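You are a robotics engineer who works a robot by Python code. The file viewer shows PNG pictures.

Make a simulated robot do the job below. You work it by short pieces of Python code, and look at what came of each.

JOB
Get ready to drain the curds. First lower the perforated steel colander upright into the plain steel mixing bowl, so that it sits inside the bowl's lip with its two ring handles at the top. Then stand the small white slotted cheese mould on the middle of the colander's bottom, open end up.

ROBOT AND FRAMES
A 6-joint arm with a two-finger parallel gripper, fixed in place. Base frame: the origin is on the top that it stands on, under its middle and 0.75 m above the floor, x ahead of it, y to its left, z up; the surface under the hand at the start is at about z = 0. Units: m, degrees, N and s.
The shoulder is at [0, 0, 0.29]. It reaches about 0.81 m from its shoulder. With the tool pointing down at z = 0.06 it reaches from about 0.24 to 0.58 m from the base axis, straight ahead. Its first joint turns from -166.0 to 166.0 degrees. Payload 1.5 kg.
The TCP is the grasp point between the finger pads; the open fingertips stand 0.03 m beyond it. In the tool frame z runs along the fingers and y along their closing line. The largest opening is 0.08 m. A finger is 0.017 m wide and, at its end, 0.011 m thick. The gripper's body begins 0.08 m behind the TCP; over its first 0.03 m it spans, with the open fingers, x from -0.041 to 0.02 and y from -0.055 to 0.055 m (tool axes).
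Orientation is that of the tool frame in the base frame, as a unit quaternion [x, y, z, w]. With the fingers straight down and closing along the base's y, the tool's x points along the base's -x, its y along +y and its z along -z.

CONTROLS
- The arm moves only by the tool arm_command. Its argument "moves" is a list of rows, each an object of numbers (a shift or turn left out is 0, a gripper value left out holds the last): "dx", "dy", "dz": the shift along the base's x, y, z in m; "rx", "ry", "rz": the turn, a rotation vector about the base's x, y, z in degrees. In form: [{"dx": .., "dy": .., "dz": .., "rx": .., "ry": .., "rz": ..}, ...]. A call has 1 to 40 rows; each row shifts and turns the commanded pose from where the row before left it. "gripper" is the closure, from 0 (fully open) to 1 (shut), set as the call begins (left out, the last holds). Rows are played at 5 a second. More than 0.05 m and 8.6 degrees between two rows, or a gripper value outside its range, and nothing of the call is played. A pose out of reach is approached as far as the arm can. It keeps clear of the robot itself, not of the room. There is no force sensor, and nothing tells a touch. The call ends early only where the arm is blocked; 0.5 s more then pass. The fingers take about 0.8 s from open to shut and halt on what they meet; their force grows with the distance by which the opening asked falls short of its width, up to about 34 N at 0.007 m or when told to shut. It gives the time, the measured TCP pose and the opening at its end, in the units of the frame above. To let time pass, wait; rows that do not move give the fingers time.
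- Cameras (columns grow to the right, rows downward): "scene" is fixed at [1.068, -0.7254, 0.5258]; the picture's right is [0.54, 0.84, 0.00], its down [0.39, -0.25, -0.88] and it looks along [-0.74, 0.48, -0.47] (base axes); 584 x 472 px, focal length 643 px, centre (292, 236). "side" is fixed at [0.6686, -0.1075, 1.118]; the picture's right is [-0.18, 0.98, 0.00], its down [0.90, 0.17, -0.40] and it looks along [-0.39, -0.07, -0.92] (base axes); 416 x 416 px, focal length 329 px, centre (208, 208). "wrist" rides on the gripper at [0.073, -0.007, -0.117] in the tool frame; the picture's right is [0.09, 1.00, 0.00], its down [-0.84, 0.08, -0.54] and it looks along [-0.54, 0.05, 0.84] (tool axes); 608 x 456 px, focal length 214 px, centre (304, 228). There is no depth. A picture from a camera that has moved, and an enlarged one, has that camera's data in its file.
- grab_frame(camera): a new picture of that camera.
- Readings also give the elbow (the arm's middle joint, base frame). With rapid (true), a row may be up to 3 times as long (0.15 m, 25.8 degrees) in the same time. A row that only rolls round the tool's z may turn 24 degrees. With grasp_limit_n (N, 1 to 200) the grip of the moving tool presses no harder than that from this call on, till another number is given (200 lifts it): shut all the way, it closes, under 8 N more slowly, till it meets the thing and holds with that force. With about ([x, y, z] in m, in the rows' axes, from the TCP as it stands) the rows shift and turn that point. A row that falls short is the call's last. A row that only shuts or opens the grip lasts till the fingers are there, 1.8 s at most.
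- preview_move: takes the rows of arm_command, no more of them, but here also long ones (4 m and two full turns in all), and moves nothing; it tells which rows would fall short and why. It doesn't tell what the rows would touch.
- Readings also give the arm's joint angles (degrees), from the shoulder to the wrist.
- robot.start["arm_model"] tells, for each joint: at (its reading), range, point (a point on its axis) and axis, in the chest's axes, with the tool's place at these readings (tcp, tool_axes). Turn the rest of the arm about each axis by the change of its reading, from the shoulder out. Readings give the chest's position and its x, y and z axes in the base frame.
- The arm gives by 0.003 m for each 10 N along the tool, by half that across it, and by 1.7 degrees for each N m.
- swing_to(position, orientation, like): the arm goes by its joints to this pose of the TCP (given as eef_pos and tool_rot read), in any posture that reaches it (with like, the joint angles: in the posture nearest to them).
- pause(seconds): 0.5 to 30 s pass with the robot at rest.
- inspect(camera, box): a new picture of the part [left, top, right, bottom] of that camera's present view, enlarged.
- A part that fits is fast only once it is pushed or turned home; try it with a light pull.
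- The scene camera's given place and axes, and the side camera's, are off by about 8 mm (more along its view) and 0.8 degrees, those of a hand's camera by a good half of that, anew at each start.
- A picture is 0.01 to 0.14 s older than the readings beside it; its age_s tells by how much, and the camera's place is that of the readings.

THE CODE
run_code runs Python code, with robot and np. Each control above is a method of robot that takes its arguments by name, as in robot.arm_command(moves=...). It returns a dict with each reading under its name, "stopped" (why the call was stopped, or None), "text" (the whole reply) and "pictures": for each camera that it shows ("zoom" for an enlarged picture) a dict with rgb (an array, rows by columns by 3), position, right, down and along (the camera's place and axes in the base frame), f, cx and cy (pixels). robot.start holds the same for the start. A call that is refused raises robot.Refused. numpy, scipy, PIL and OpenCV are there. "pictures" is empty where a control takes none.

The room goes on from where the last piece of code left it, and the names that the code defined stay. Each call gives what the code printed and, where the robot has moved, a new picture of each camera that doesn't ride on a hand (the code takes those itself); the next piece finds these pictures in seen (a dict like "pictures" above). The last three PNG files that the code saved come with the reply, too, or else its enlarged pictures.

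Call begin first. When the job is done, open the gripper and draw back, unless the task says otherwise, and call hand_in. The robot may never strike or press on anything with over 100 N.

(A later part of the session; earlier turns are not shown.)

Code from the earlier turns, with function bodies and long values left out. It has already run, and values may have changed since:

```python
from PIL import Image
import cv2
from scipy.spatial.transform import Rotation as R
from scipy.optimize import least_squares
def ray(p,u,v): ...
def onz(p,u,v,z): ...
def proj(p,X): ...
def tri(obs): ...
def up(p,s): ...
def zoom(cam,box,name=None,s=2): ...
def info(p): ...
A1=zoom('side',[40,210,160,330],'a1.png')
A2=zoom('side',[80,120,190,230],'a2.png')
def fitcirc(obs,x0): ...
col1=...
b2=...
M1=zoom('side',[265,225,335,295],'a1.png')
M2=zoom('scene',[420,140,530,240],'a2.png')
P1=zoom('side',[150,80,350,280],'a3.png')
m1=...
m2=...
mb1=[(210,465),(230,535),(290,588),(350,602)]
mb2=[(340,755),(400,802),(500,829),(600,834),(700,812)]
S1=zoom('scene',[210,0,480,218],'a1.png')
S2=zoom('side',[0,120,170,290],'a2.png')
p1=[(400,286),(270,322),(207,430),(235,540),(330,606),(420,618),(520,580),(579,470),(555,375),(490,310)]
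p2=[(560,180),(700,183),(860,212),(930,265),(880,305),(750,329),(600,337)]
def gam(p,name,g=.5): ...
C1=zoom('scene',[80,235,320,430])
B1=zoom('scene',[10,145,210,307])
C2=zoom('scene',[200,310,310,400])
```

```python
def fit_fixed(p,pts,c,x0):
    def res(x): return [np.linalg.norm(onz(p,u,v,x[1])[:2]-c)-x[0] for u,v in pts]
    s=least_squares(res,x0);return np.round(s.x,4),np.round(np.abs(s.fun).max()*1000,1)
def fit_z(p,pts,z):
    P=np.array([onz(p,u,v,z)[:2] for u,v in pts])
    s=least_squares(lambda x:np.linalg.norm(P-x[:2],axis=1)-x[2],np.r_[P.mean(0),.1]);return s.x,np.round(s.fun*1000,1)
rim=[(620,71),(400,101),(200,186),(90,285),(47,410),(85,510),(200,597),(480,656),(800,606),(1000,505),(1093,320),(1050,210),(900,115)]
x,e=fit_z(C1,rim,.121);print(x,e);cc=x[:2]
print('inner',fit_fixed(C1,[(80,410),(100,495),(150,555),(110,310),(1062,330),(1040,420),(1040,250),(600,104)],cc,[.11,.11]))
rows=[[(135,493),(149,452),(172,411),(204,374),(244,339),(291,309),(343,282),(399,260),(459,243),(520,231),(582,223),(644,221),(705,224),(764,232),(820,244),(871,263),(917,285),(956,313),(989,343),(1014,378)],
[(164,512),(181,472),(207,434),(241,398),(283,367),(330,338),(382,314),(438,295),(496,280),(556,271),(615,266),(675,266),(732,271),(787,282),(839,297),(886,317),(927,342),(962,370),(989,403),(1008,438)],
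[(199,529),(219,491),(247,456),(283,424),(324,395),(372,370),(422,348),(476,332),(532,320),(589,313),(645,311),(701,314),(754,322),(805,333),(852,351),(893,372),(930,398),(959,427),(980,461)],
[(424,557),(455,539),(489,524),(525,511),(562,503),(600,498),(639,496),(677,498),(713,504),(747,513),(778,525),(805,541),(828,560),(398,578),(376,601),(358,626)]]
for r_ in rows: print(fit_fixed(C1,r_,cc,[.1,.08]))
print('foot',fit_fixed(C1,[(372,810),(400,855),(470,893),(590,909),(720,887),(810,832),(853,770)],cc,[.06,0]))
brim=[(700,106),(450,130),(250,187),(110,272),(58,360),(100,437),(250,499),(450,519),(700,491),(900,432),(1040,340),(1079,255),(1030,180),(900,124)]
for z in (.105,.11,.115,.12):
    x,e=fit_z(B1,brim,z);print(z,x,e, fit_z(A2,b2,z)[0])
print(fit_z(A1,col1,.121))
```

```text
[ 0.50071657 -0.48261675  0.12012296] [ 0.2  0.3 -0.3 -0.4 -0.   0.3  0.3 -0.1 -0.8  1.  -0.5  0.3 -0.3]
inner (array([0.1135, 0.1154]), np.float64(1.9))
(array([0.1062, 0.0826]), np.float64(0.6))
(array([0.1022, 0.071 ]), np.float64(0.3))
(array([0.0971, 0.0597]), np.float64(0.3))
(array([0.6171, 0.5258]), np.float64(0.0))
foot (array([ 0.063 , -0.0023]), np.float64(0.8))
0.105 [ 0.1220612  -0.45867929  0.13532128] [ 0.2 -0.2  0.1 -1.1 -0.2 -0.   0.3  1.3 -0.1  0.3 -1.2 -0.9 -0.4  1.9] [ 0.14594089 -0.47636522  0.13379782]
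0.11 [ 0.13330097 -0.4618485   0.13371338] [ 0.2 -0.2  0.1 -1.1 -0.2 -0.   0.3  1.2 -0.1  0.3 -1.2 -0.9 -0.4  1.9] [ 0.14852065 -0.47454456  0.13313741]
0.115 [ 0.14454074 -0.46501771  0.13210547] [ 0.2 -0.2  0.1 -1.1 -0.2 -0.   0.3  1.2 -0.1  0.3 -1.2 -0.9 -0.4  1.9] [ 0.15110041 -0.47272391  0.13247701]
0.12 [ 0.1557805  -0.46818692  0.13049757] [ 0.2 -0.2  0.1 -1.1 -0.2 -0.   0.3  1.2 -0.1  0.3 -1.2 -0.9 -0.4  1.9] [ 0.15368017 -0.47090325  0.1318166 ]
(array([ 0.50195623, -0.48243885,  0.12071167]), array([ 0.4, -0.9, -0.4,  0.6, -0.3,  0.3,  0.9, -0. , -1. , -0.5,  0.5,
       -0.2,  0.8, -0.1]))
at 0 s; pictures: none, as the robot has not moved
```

```python
AM=robot.start['arm_model'];CH=np.array([-0.0001,0.0002,0.2884])
q0=np.array(AM['at']);PT=np.array(AM['point']);AX=np.array(AM['axis']);RG=np.array(AM['range'])
T0=np.array(AM['tool_axes']).T
def fk(q):
    Rm=np.eye(3);t=np.zeros(3);fr=[]
    for i in range(7):
        if i!=2:
            a=AX[i]/np.linalg.norm(AX[i]);Ri=R.from_rotvec(a*np.radians(q[i]-q0[i])).as_matrix()
            t=t+Rm@(PT[i]-Ri@PT[i]);Rm=Rm@Ri
        fr.append((Rm.copy(),t.copy()))
    pts=[fr[i][0]@PT[i]+fr[i][1]+CH for i in range(7)]
    return Rm@np.array(AM['tcp'])+t+CH,Rm@T0,pts
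IDX=[0,1,3,4,5,6]
def ik(p,Rm,qs):
    def f(x):
        q=np.zeros(7);q[IDX]=x;a,b,_=fk(q)
        return np.r_[a-p,0.2*R.from_matrix(b@Rm.T).as_rotvec()]
    s=least_squares(f,np.array(qs,float)[IDX]);q=np.zeros(7);q[IDX]=s.x;return q,np.linalg.norm(s.fun)
def seg(a,b,n=12): return [np.array(a)+(np.array(b)-np.array(a))*t for t in np.linspace(0,1,n)]
th=np.linspace(0,2*np.pi,80)
OBS={'pot':np.array([[.2346+.127*np.cos(t),-.084+.127*np.sin(t),z] for t in th for z in np.linspace(.1,.30,11)]),
 'spoon':np.array(seg([.208,.034,.309],[.168,.118,.39])),
 'hR':np.array(seg([.32,.077,.28],[.26,.11,.28])+seg([.32,.077,.28],[.32,.01,.28])),
 'hL':np.array(seg([.15,-.245,.28],[.21,-.278,.28])+seg([.21,-.278,.28],[.24,-.21,.28])),
 'bottles':np.array([[x+r*np.cos(t),y+r*np.sin(t),z] for x,y in[(.154,-.679),(.286,-.682),(.393,-.696),(.487,-.681)] for t in th[::5] for z,r in[(.05,.043),(.1,.043),(.16,.043),(.2,.032),(.26,.022)]])}
def clear(q):
    p,Rm,pts=fk(q);z=Rm[:,2]
    parts={'upper':(seg(pts[1],pts[3]),.05),'fore':(seg(pts[3],pts[4])+seg(pts[4],pts[5]),.05),'wrist':(seg(pts[5],p-.11*z),.05),
      'body':([p+Rm@np.array([x,y,-.095]) for x in(-.035,.01) for y in(-.05,0,.05)],.015),'cam':([p+Rm@np.array([.073,-.007,-.125])],.03),
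      'fing':([p+Rm@np.array([0,y,zz]) for y in(-.045,.045) for zz in(-.06,-.02,.025)],.012)}
    out=[]
    for k,(P,r) in parts.items():
        for o,Q in OBS.items():
            out.append((round(float(np.min(np.linalg.norm(np.array(P)[:,None]-Q[None],axis=2))-r),3),k,o))
    return sorted(out)[:2]
def ori(az,tilt):
    # fingers lean toward azimuth az; tool y points back against az
    a=np.radians(az);t=np.radians(tilt);e=np.array([np.cos(a),np.sin(a),0]);up_=np.array([0,0,1.])
    z=e*np.sin(t)-up_*np.cos(t);y=-e*np.cos(t)-up_*np.sin(t)
    return np.c_[np.cross(y,z),y,z]
class S: pass
st=S();st.p=np.array(robot.start['eef_pos']);st.R=R.from_quat(robot.start['tool_rot']).as_matrix();st.q=np.array(robot.start['joint angles'])
def rows_to(p0,R0,p,Rm,step=.02,ast=5):
    d=np.array(p)-p0;rv=np.degrees(R.from_matrix(Rm@R0.T).as_rotvec())
    n=int(max(1,np.ceil(np.linalg.norm(d)/step),np.ceil(np.linalg.norm(rv)/ast)))
    return [dict(zip(['dx','dy','dz','rx','ry','rz'],map(float,np.r_[d,rv]/n))) for _ in range(n)]
def plan(way,show=True):
    p0,R0,q=st.p,st.R,st.q
    for p,Rm in way:
        worst=None
        for t in np.linspace(0,1,6)[1:]:
            pp=p0+(np.array(p)-p0)*t;RR=R.from_rotvec(R.from_matrix(Rm@R0.T).as_rotvec()*t).as_matrix()@R0
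            q,e=ik(pp,RR,q);c=clear(q)
            if worst is None or c[0]<worst[0]: worst=c
        print(np.round(p,3),np.round(q),round(e,4),worst)
        p0,R0=np.array(p),Rm
def rep(r):
    st.last=r;st.q=np.array(r['joint angles']);st.mp=np.array(r['eef_pos']);st.mR=R.from_quat(r['tool_rot']).as_matrix()
    print('t',r['time_s'],'pos',r['eef_pos'],'err mm',np.round((st.mp-st.p)*1000,1),'rot err',np.round(np.degrees(R.from_matrix(st.mR@st.R.T).as_rotvec()),1),'w',r['grip_width'],'q',r['joint angles'],'stopped',r['stopped'])
def go(p,Rm=None,step=.02,ast=5,**kw):
    Rm=st.R if Rm is None else Rm
    rows=rows_to(st.p,st.R,p,Rm,step,ast);assert len(rows)<=40,len(rows)
    r=robot.arm_command(moves=rows,**kw);st.p=np.array(p,float);st.R=Rm;rep(r)
    if r['stopped']: print(r['text']);raise RuntimeError('stopped')
    return r
def grip(w,n=1,**kw):
    r=robot.arm_command(moves=[dict(dx=0)]*n,gripper=float(1-w/.08),**kw);rep(r);return r
COL=np.array([.5015,-.4825]);BOWL=np.array([.154,-.470])
az=-44;e=np.array([np.cos(np.radians(az)),np.sin(np.radians(az))]);RG1=ori(az,21)
G=np.r_[COL-.1165*e,.119];pre=G-.08*RG1[:,2]
print(clear(st.q))
off=np.r_[BOWL-COL,0]
az2=-60;e2=np.array([np.cos(np.radians(az2)),np.sin(np.radians(az2))]);RG2=ori(az2,21);G2=np.r_[BOWL-.1165*e2,.125]
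plan([([.385,-.33,.238],st.R),(pre+[0,0,.03],RG1),(pre,RG1),(G,RG1),(G+[0,0,.16],RG1),(G2+[0,0,.16],RG2),(G2,RG2)])
```

```text
[(0.034, 'body', 'pot'), (0.036, 'fing', 'pot')]
[ 0.385 -0.33   0.238] [ 41.  43.   0.  58. -28.  94. -69.] 0.0 [(0.027, 'upper', 'pot'), (0.104, 'body', 'pot')]
[ 0.397 -0.382  0.224] [  44.   36.    0.   77.  -14.   54. -104.] 0.0 [(0.03, 'upper', 'pot'), (0.102, 'body', 'pot')]
[ 0.397 -0.382  0.194] [  44.   38.    0.   80.  -13.   48. -102.] 0.0 [(0.037, 'upper', 'pot'), (0.11, 'body', 'pot')]
[ 0.418 -0.402  0.119] [  44.   50.    0.   74.  -11.   41. -100.] 0.0 [(0.017, 'upper', 'pot'), (0.07, 'fore', 'pot')]
[ 0.418 -0.402  0.279] [  44.   40.    0.   57.  -20.   72. -110.] 0.0 [(0.022, 'upper', 'pot'), (0.088, 'fore', 'pot')]
[ 0.096 -0.369  0.285] [  79.    2.    0.  114.   -4.   53. -129.] 0.0 [(0.05, 'upper', 'pot'), (0.111, 'body', 'hL')]
[ 0.096 -0.369  0.125] [  80.   21.    0.  128.   27.   15. -143.] 0.0 [(0.06, 'body', 'hL'), (0.07, 'upper', 'pot')]
at 0 s; pictures: none, as the robot has not moved
```

```python
def draw(p,sets,name,g=1):
    im=(255*(p['rgb']/255.)**g).astype('uint8').copy()
    for P,c in sets:
        for u,v in proj(p,np.array(P)):
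            if abs(u)<5000 and abs(v)<5000: cv2.circle(im,(int(round(u)),int(round(v))),2,c,-1)
    Image.fromarray(im).save(name)
def circ(c,r,z,n=72):
    t=np.linspace(0,2*np.pi,n,endpoint=False);return np.c_[c[0]+r*np.cos(t),c[1]+r*np.sin(t),np.full(n,z)]
_,_,pts=fk(st.q)
ax=AX[1]
draw(P1,[(seg(pts[1],pts[3]),(255,0,0)),(seg(pts[1]+.05*ax,pts[3]+.05*ax),(255,255,0)),(seg(pts[1]-.05*ax,pts[3]-.05*ax),(255,255,0)),(seg(pts[3],pts[4])+seg(pts[4],pts[5]),(0,255,0)),(OBS['hL'],(0,0,255)),(OBS['hR'],(0,0,255)),(OBS['spoon'],(0,0,255))],'a1.png')
def ev(az): return np.array([np.cos(np.radians(az)),np.sin(np.radians(az))])
for az,az2 in[(-34,-34),(-34,-45)]:
    RG1=ori(az,21);G=np.r_[COL-.1165*ev(az),.119];pre=G-.08*RG1[:,2]
    RG2=ori(az2,21);G2=np.r_[BOWL-.1165*ev(az2),.125]
    plan([([.37,-.34,.238],st.R),(pre+[0,0,.03],RG1),(pre,RG1),(G,RG1),(G+[0,0,.16],RG1),(G2+[0,0,.16],RG2),(G2,RG2)]);print()
```

```text
[ 0.37  -0.34   0.238] [ 43.  42.   0.  60. -28.  93. -70.] 0.0 [(0.031, 'upper', 'pot'), (0.104, 'body', 'pot')]
[ 0.381 -0.401  0.224] [  49.   37.    0.   75.   -8.   56. -123.] 0.0 [(0.033, 'upper', 'pot'), (0.105, 'body', 'pot')]
[ 0.381 -0.401  0.194] [  49.   39.    0.   78.   -6.   50. -122.] 0.0 [(0.037, 'upper', 'pot'), (0.116, 'wrist', 'hL')]
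[ 0.405 -0.417  0.119] [  48.   51.    0.   72.   -3.   43. -121.] 0.0 [(0.018, 'upper', 'pot'), (0.079, 'fore', 'hL')]
[ 0.405 -0.417  0.279] [  48.   42.    0.   55.  -15.   74. -126.] 0.0 [(0.023, 'upper', 'pot'), (0.096, 'fore', 'pot')]
[ 0.057 -0.405  0.285] [  91.   12.    0.  101.    3.   67. -176.] 0.0 [(0.05, 'upper', 'pot'), (0.108, 'body', 'hL')]
[ 0.057 -0.405  0.125] [  91.   28.    0.  115.   27.   36. -187.] 0.0 [(0.069, 'upper', 'pot'), (0.137, 'body', 'hL')]

[ 0.37  -0.34   0.238] [ 43.  42.   0.  60. -28.  93. -70.] 0.0 [(0.031, 'upper', 'pot'), (0.104, 'body', 'pot')]
[ 0.381 -0.401  0.224] [  49.   37.    0.   75.   -8.   56. -123.] 0.0 [(0.033, 'upper', 'pot'), (0.105, 'body', 'pot')]
[ 0.381 -0.401  0.194] [  49.   39.    0.   78.   -6.   50. -122.] 0.0 [(0.037, 'upper', 'pot'), (0.116, 'wrist', 'hL')]
[ 0.405 -0.417  0.119] [  48.   51.    0.   72.   -3.   43. -121.] 0.0 [(0.018, 'upper', 'pot'), (0.079, 'fore', 'hL')]
[ 0.405 -0.417  0.279] [  48.   42.    0.   55.  -15.   74. -126.] 0.0 [(0.023, 'upper', 'pot'), (0.096, 'fore', 'pot')]
[ 0.072 -0.388  0.285] [  87.    6.    0.  108.    2.   60. -158.] 0.0 [(0.05, 'upper', 'pot'), (0.109, 'body', 'hL')]
[ 0.072 -0.388  0.125] [  87.   24.    0.  122.   32.   26. -173.] 0.0 [(0.068, 'upper', 'pot'), (0.107, 'wrist', 'hL')]
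at 0 s; pictures: a1.png
```

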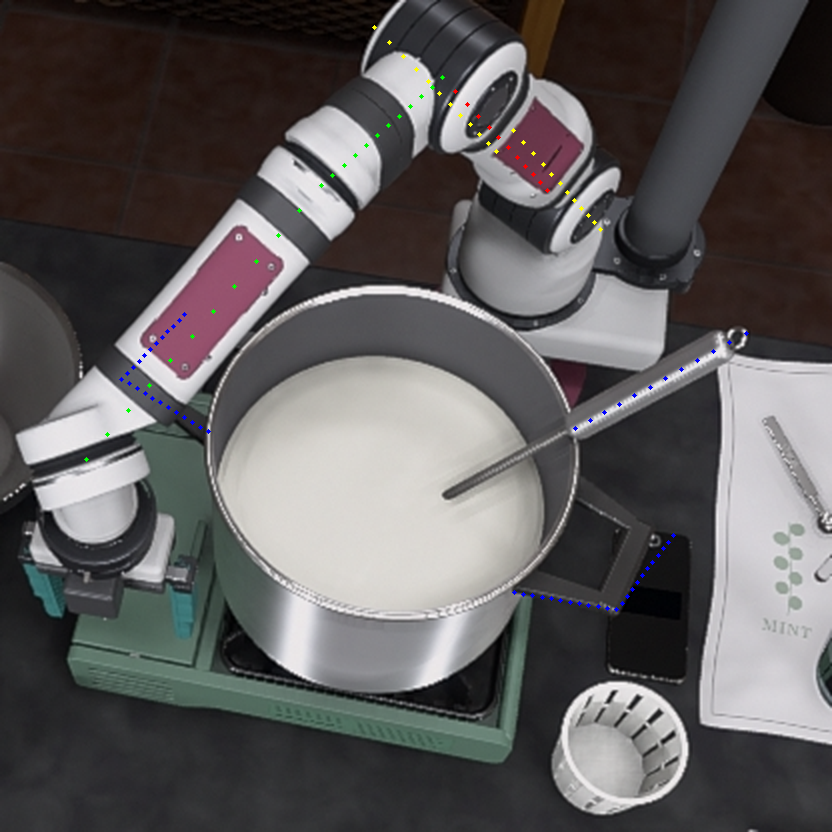

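```python
az=-42;RG1=ori(az,21);G=np.r_[COL-.1165*ev(az),.119];pre=G-.08*RG1[:,2]
go([.365,-.32,.238])
go(pre+[0,0,.02],RG1)
go(pre,RG1)
def wrist(name=None,s=2):
    p=up(robot.grab_frame(camera='wrist')['pictures']['wrist'],s)
    if name: Image.fromarray(p['rgb']).save(name)
    return p
W1=wrist()
draw(W1,[(circ(COL,.1203,.121),(255,0,0)),(circ(BOWL,.131,.119),(255,0,0))],'a1.png')
Z=zoom('side',[150,70,350,270],'a2.png')
```

```text
t 1.2 pos [0.3655, -0.319, 0.2384] err mm [0.5 1.  0.4] rot err [ 0.3  0.2 -0. ] w 0.08 q [41.1, 37.8, 0.0, 67.6, -26.1, 89.1, -67.3] stopped None
t 3.8 pos [0.3929, -0.3857, 0.2138] err mm [-0.7 -0.3  0.1] rot err [-0.  -0.1  0. ] w 0.08 q [44.9, 36.5, 0.0, 77.9, -12.2, 51.9, -107.6] stopped None
t 4.4 pos [0.3932, -0.3842, 0.1963] err mm [-0.4  1.2  2.6] rot err [-0.  -0.1  0. ] w 0.08 q [44.7, 37.9, 0.0, 79.8, -11.1, 48.1, -106.3] stopped None
at 4 s; pictures: scene, side, a1.png, a2.png
```

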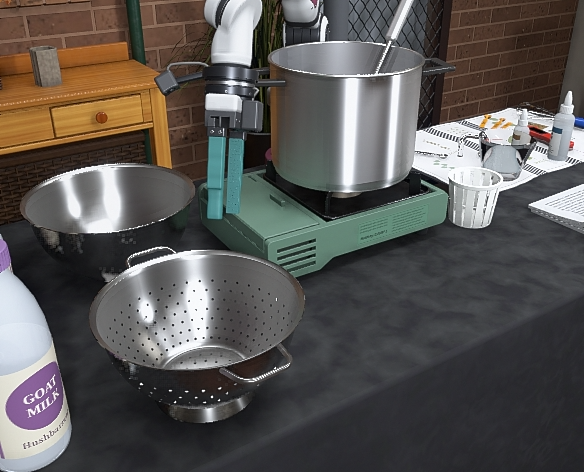

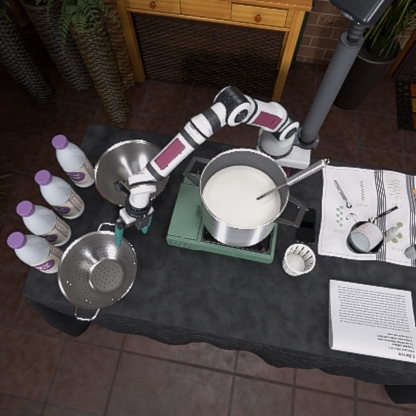

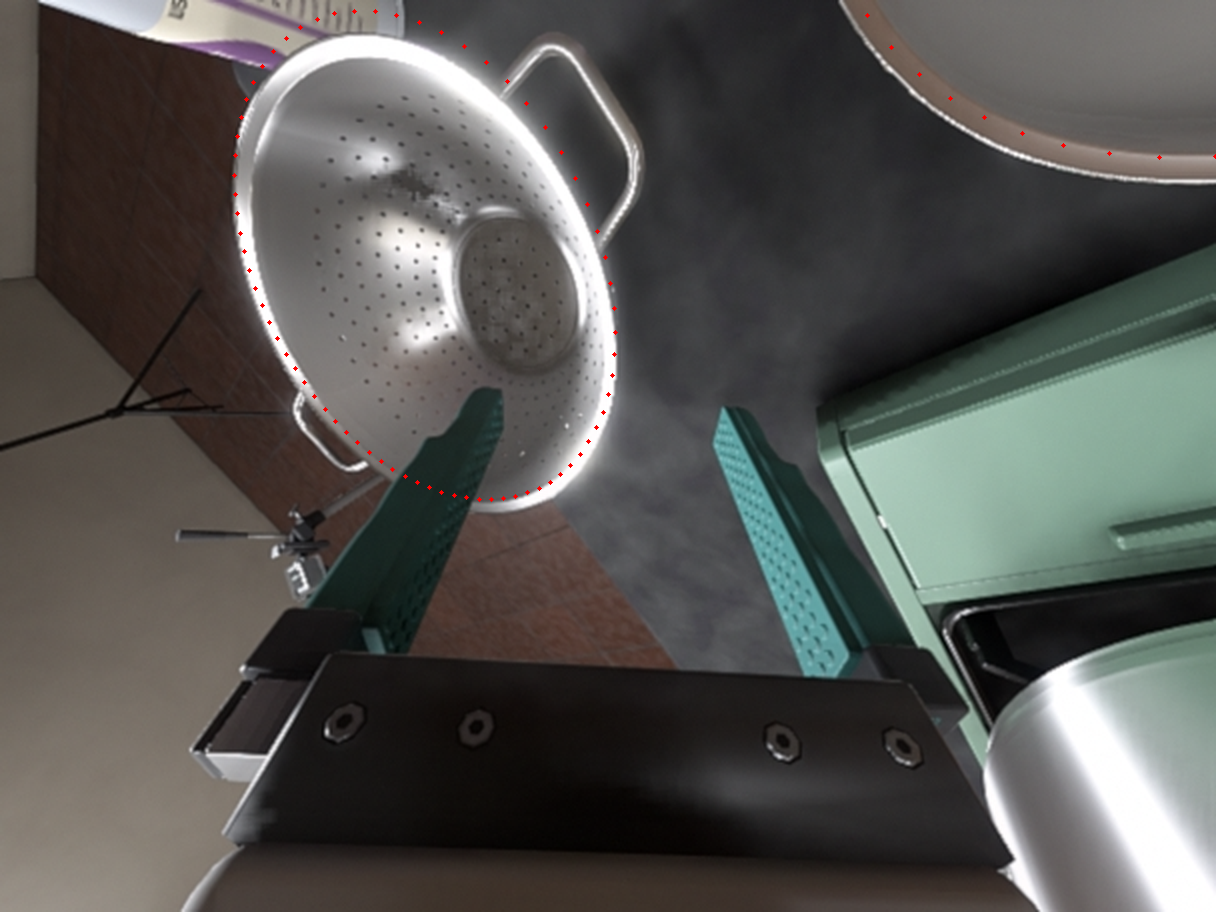

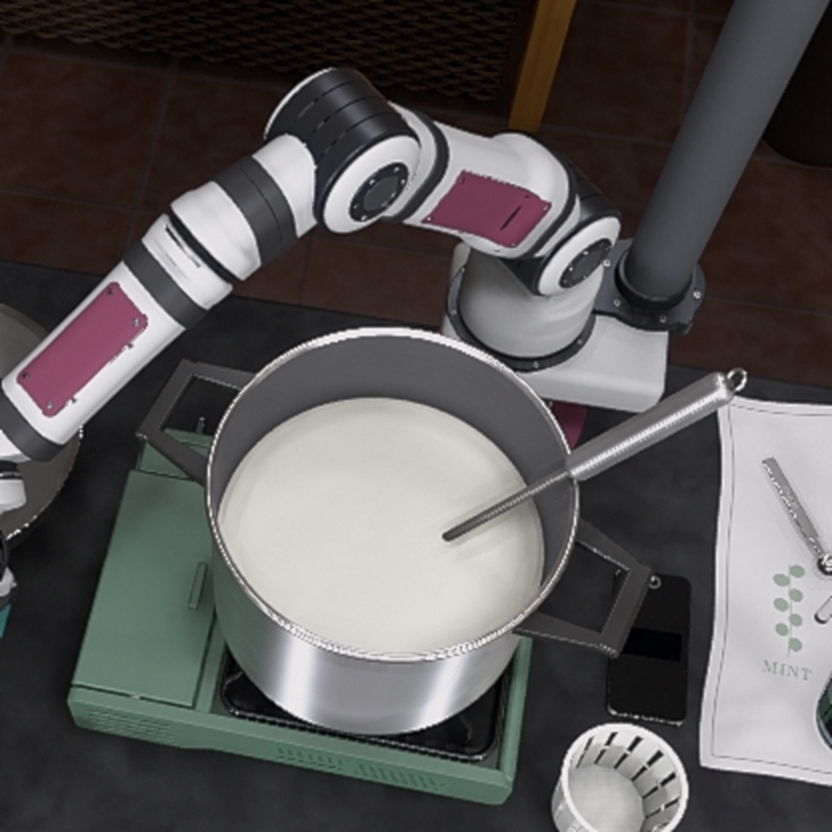

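```python
r=robot.pause(seconds=.5);rep(r)
def fingpts(w=None):
    w=st.last['grip_width'] if w is None else w
    P=[]
    for s in(-1,1):
        for x in(-.0085,.0085):
            for y in(w/2,w/2+.011): P.append([x,s*y,.03])
            for z in np.linspace(-.07,.02,10): P.append([x,s*w/2,z])
    return st.mp+np.array(P)@st.mR.T
W1=zoom('wrist',[180,140,440,335]);draw(W1,[(fingpts(),(255,0,0)),(circ(COL,.1203,.121),(255,0,0))],'a1.png')
Z=zoom('scene',[170,150,300,280]);draw(Z,[(fingpts(),(255,0,0)),(circ(COL,.1203,.121),(255,0,0))],'a2.png')
Z2=zoom('side',[95,190,165,260]);draw(Z2,[(fingpts(),(255,0,0)),(circ(COL,.1203,.121),(255,0,0))],'a3.png')
```

```text
t 4.9 pos [0.3934, -0.384, 0.1964] err mm [-0.2  1.4  2.7] rot err [-0.  -0.1  0. ] w 0.08 q [44.7, 37.9, 0.0, 79.8, -11.1, 48.1, -106.3] stopped None
at 5 s; pictures: scene, side, a1.png, a2.png, a3.png
```

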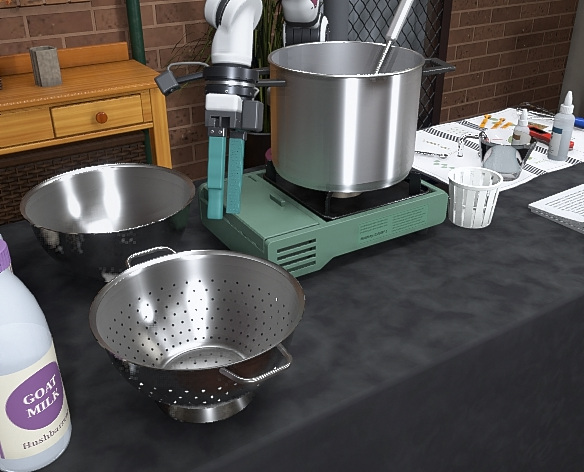

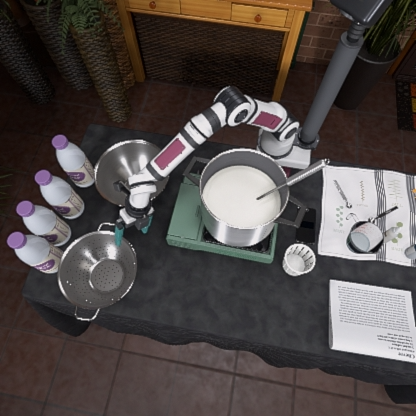

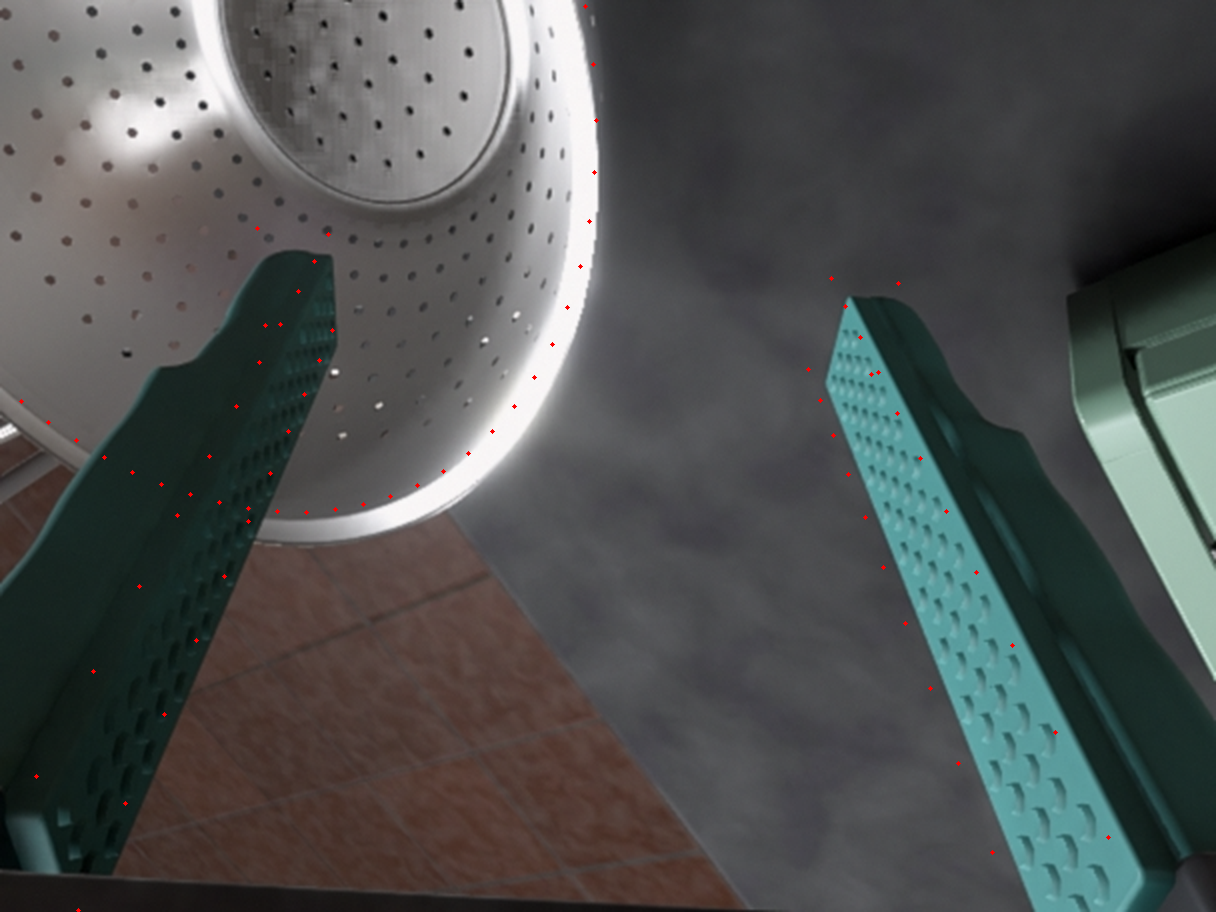

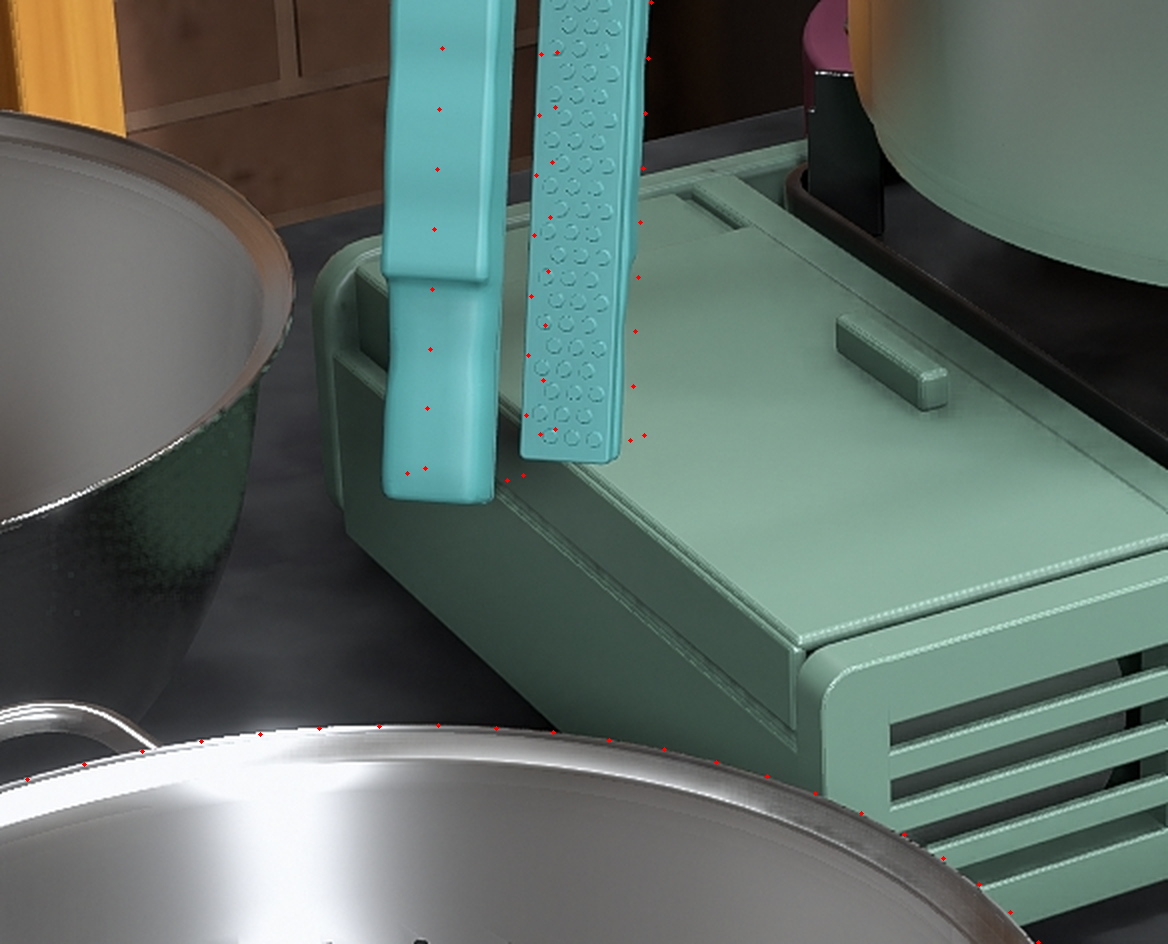

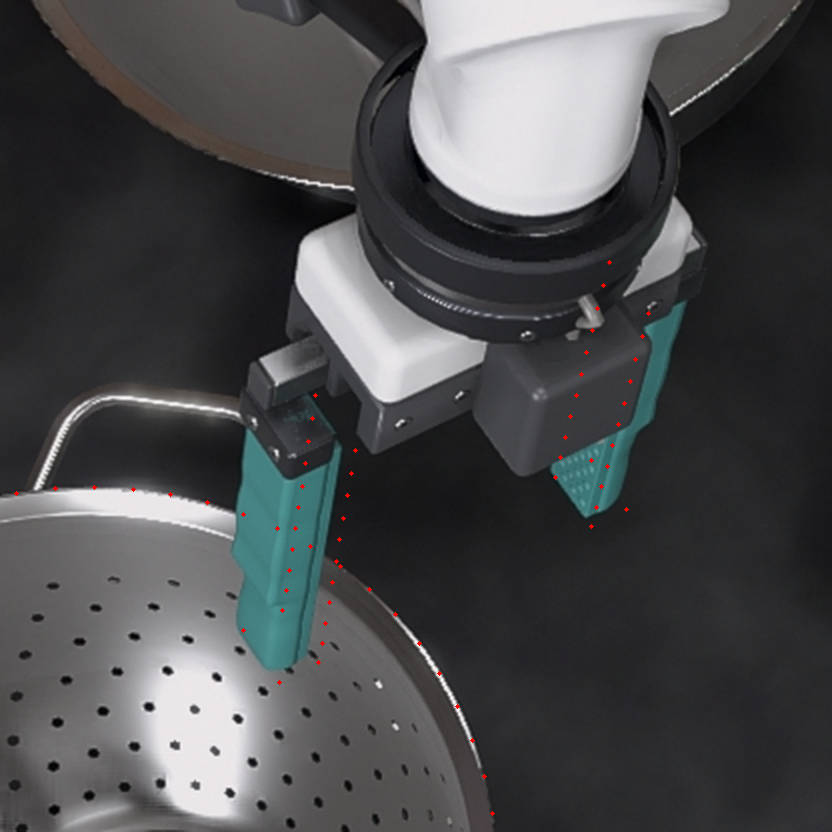

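```python
BIAS=np.array([.003,.002,.003])
COL=np.array([.5045,-.4805]);BOWL=np.array([.157,-.468])
G=np.r_[COL-.117*ev(az),.121]
grip(.045)
go(G-.04*RG1[:,2],step=.012)
go(G,step=.008)
r=robot.pause(seconds=.5);rep(r)
W1=zoom('wrist',[180,110,440,305],'a1.png')
Z=zoom('scene',[150,200,290,320],'a2.png')
Z2=zoom('side',[95,205,165,275],'a3.png')
```

```text
t 5.7 pos [0.3934, -0.384, 0.1964] err mm [-0.2  1.4  2.7] rot err [-0.1 -0.  -0.1] w 0.0451 q [44.7, 37.9, 0.0, 79.8, -11.1, 48.1, -106.3] stopped None
t 6.9 pos [0.4073, -0.391, 0.1607] err mm [0.4 1.6 2.4] rot err [-0.  -0.1  0. ] w 0.0451 q [44.1, 43.5, 0.0, 77.3, -10.3, 44.4, -104.6] stopped None
t 8.5 pos [0.4172, -0.4003, 0.1217] err mm [-0.4  1.9  0.7] rot err [-0.  -0.1  0.1] w 0.0451 q [44.1, 49.6, 0.0, 73.8, -9.4, 41.3, -103.8] stopped None
t 9.0 pos [0.4171, -0.4002, 0.1218] err mm [-0.5  2.   0.8] rot err [-0.  -0.1  0.1] w 0.0451 q [44.1, 49.6, 0.0, 73.8, -9.4, 41.3, -103.8] stopped None
at 9 s; pictures: scene, side, a1.png, a2.png, a3.png
```

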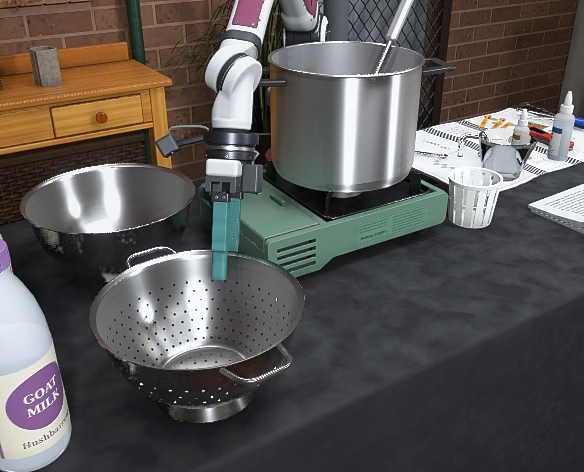

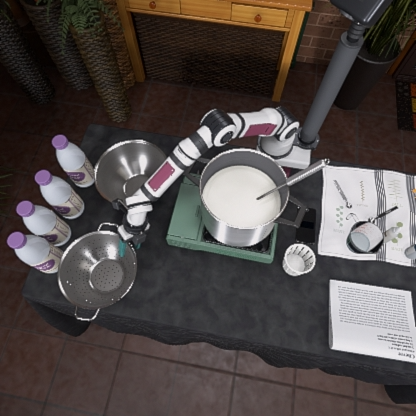

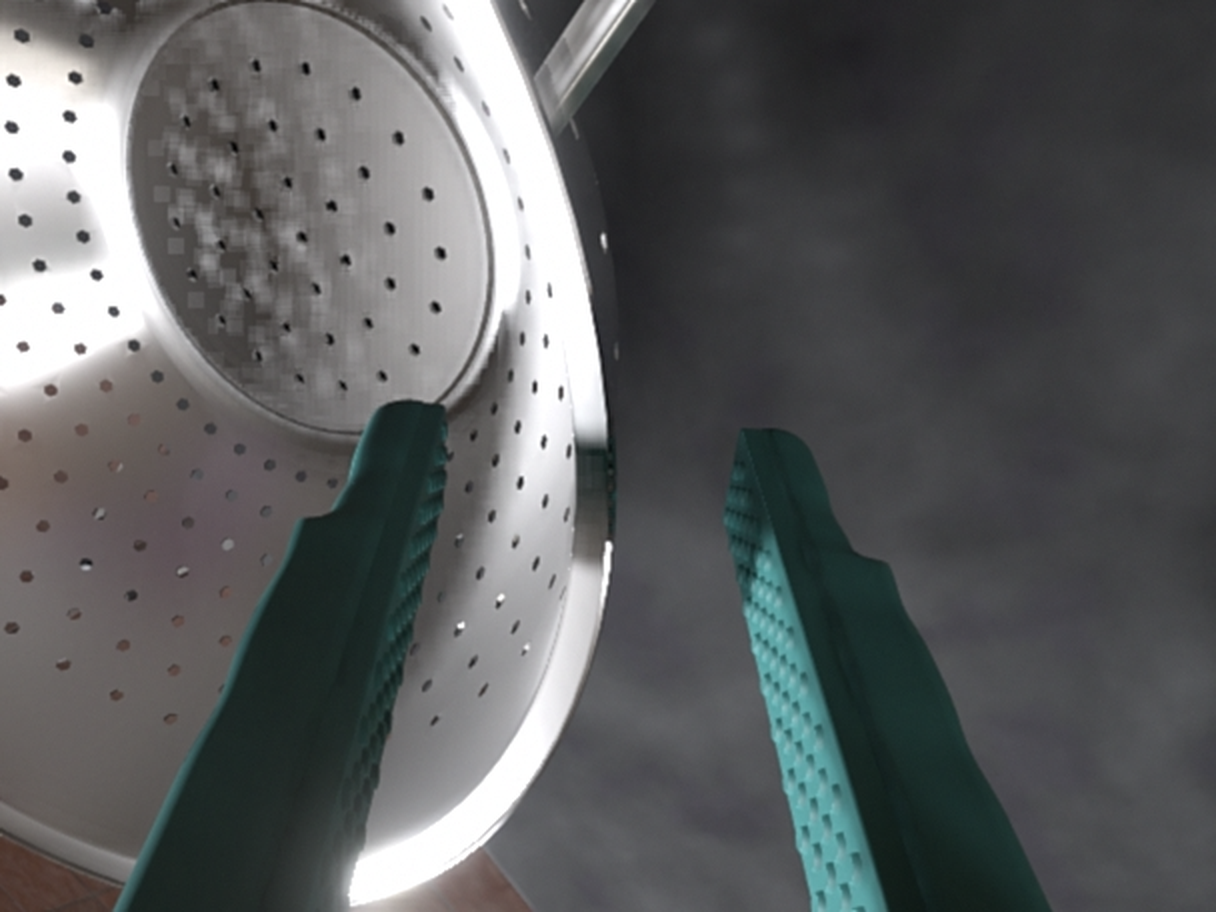

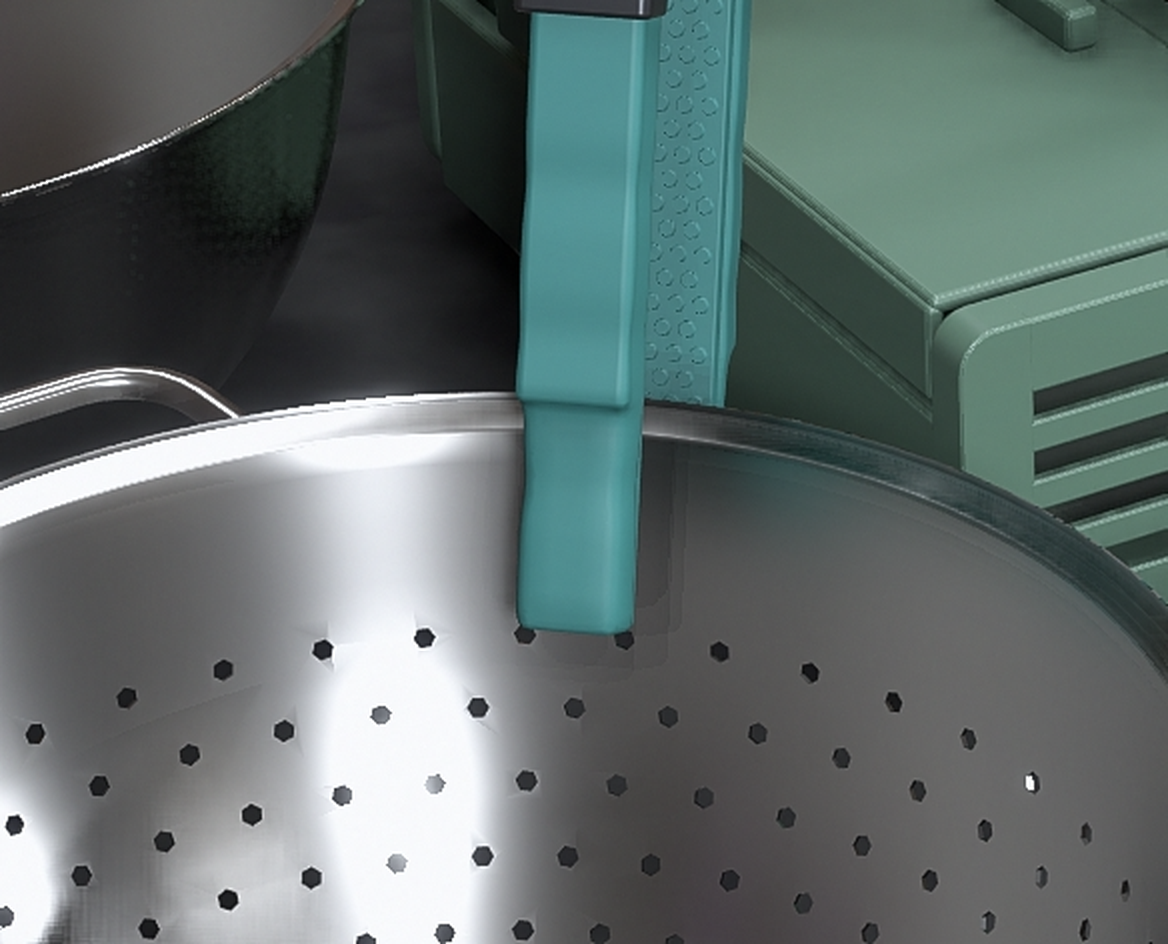

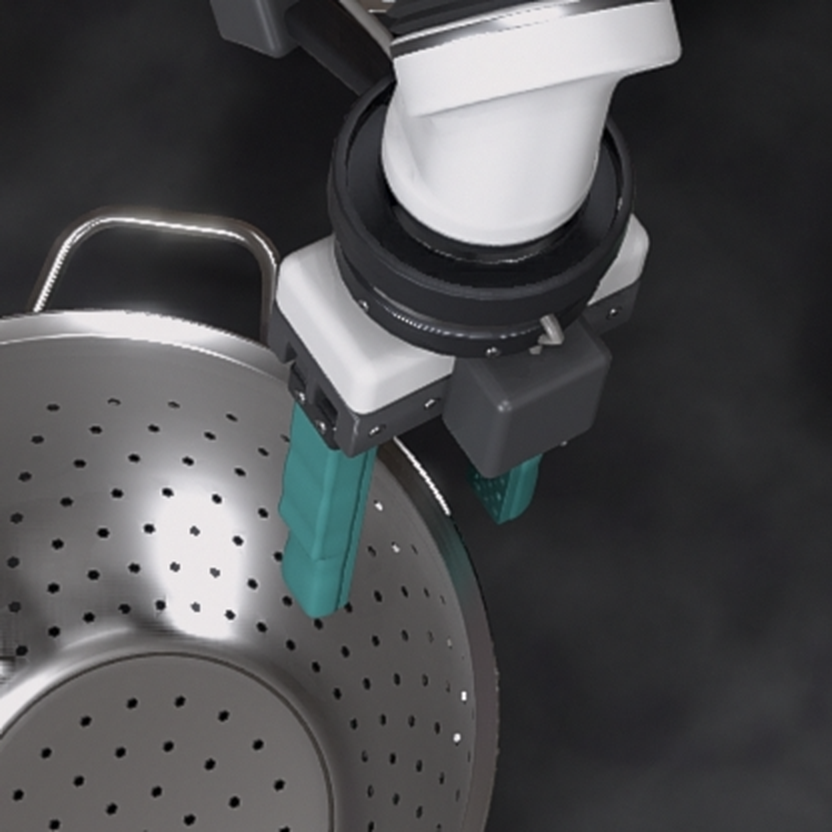

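```python
grip(.016)
grip(0)
robot.pause(seconds=.5)
Z0=zoom('scene',[70,200,330,430],'a1.png')
go(G+[0,0,.025],step=.005)
r=robot.pause(seconds=.5);rep(r)
W1=zoom('wrist',[180,110,440,305],'a2.png')
Z=zoom('scene',[70,200,330,430]);draw(Z,[(circ(COL-BIAS[:2],.1203,.121+st.mp[2]-.1218),(255,0,0))],'a3.png')
```

```text
t 9.8 pos [0.4171, -0.4002, 0.1218] err mm [-0.5  2.   0.8] rot err [-0.  -0.1  0.1] w 0.0157 q [44.1, 49.6, 0.0, 73.8, -9.4, 41.3, -103.8] stopped None
t 10.6 pos [0.418, -0.402, 0.1234] err mm [0.4 0.2 2.4] rot err [ 0.1 -0.1  0. ] w 0.0067 q [44.2, 49.6, 0.0, 73.6, -9.1, 41.5, -104.0] stopped None
t 12.7 pos [0.4177, -0.4013, 0.1466] err mm [0.1 0.9 0.6] rot err [ 0.1  0.2 -0. ] w 0.0067 q [44.2, 47.4, 0.0, 72.5, -10.5, 45.7, -105.2] stopped None
t 13.2 pos [0.4177, -0.4012, 0.1464] err mm [0.1 1.  0.4] rot err [ 0.1  0.2 -0. ] w 0.0067 q [44.2, 47.4, 0.0, 72.5, -10.5, 45.7, -105.2] stopped None
at 13 s; pictures: scene, side, a1.png, a2.png, a3.png
```

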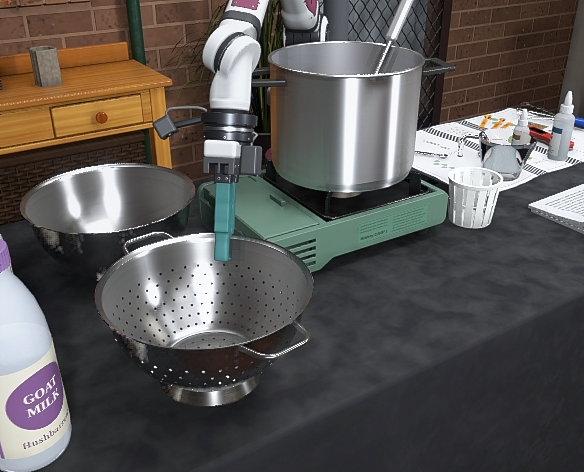

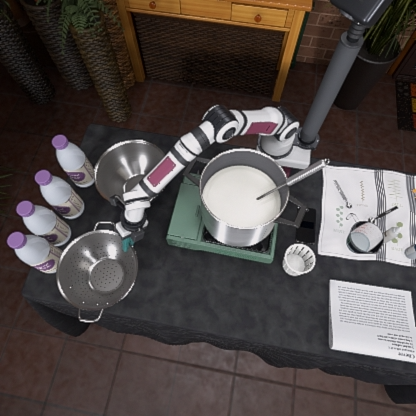

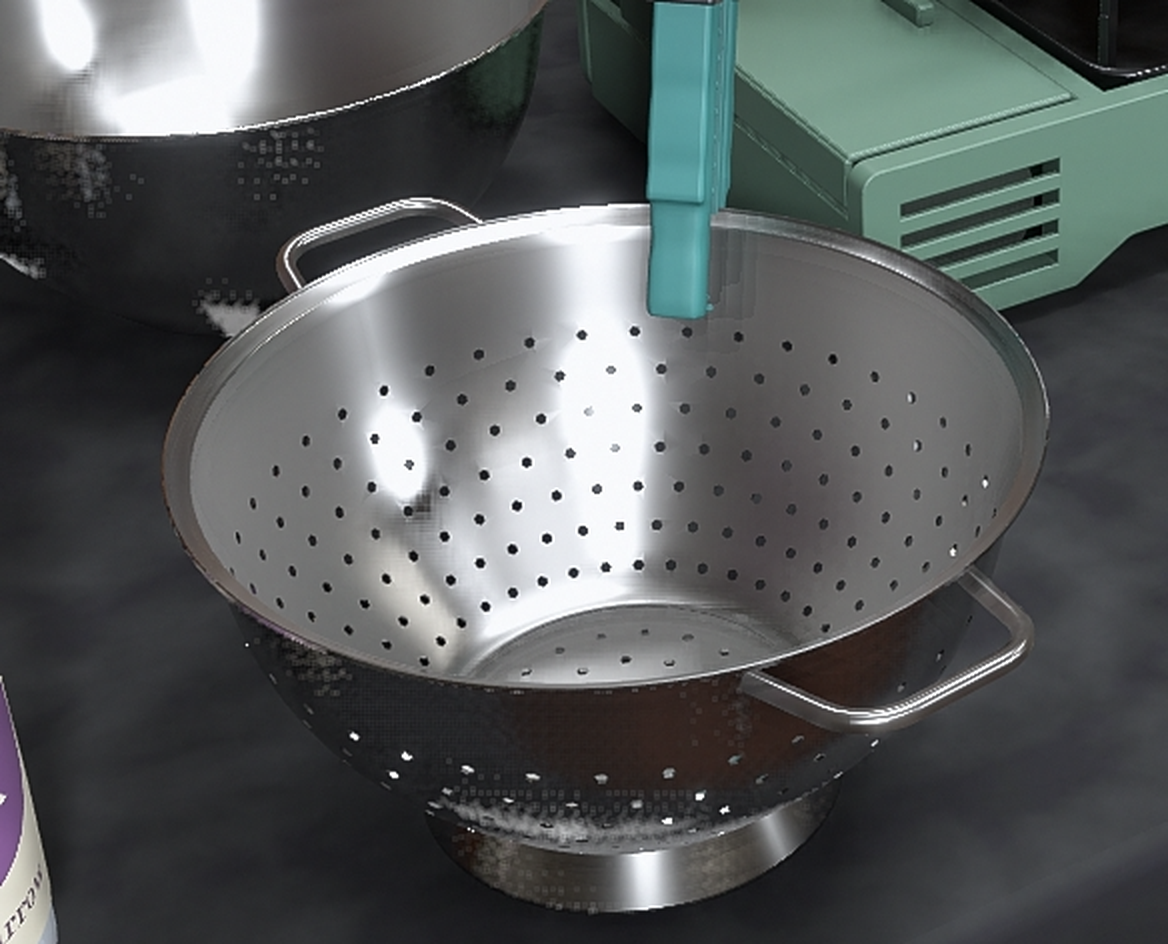

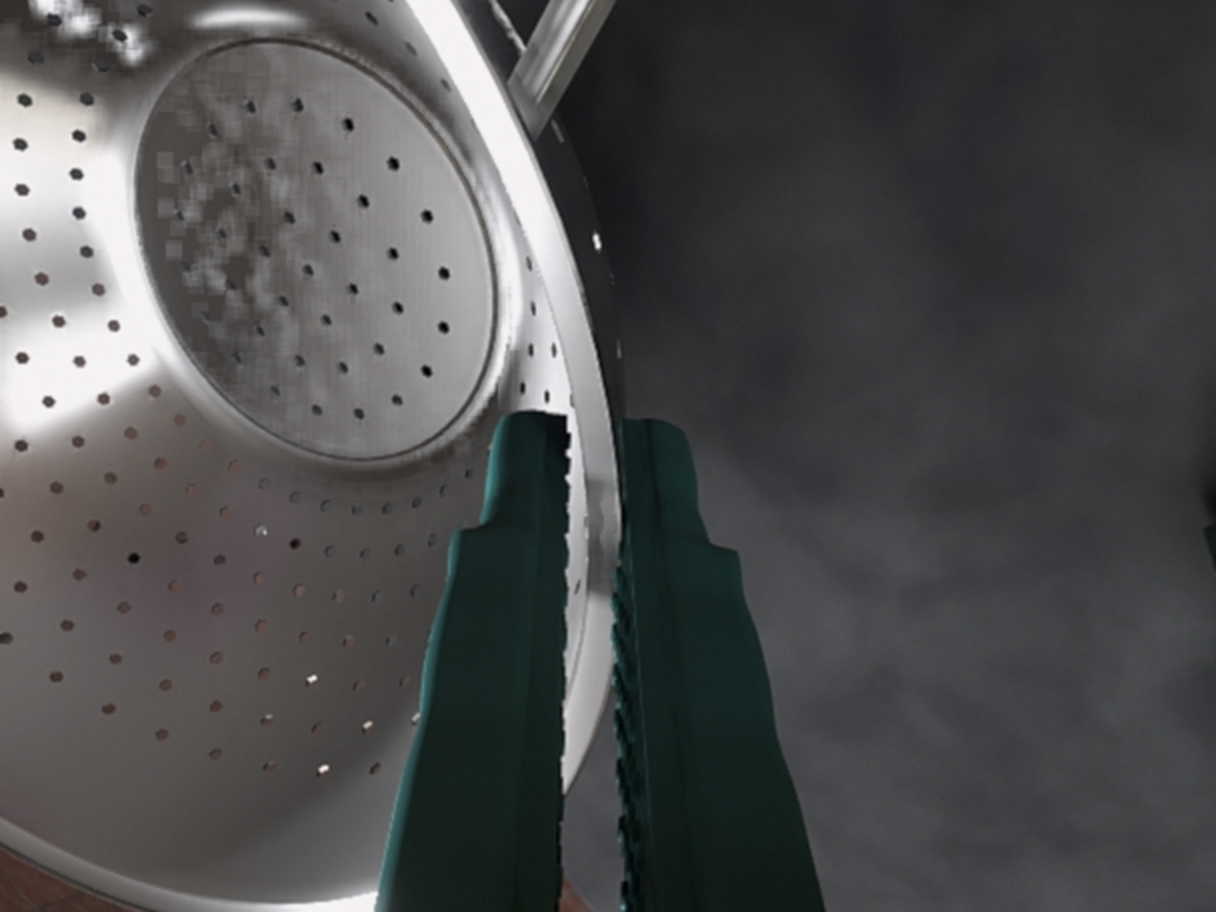

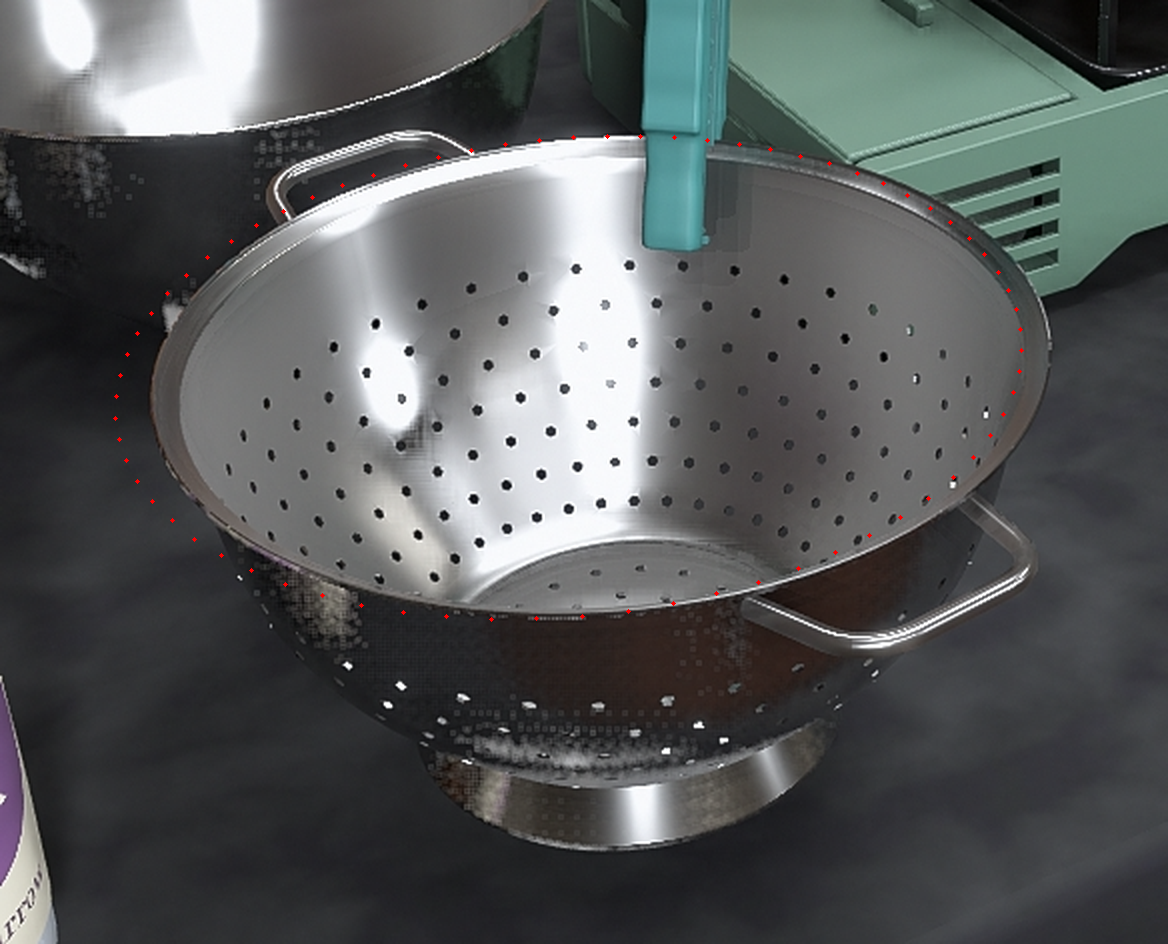

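```python
go(G+[0,0,.16],step=.01)
r=robot.pause(seconds=.5);rep(r)
Za=zoom('scene',[50,90,330,320],'a1.png')
Zb=zoom('side',[25,200,155,330],'a2.png')
```

```text
t 17.0 pos [0.4169, -0.403, 0.2815] err mm [-0.7 -0.8  0.5] rot err [ 0.1  0.2 -0. ] w 0.0067 q [44.2, 40.9, 0.0, 56.3, -19.3, 73.0, -112.9] stopped None
t 17.5 pos [0.4169, -0.4029, 0.2815] err mm [-0.7 -0.7  0.5] rot err [ 0.1  0.2 -0. ] w 0.0067 q [44.2, 40.9, 0.0, 56.4, -19.2, 72.9, -112.9] stopped None
at 18 s; pictures: scene, side, a1.png, a2.png
```

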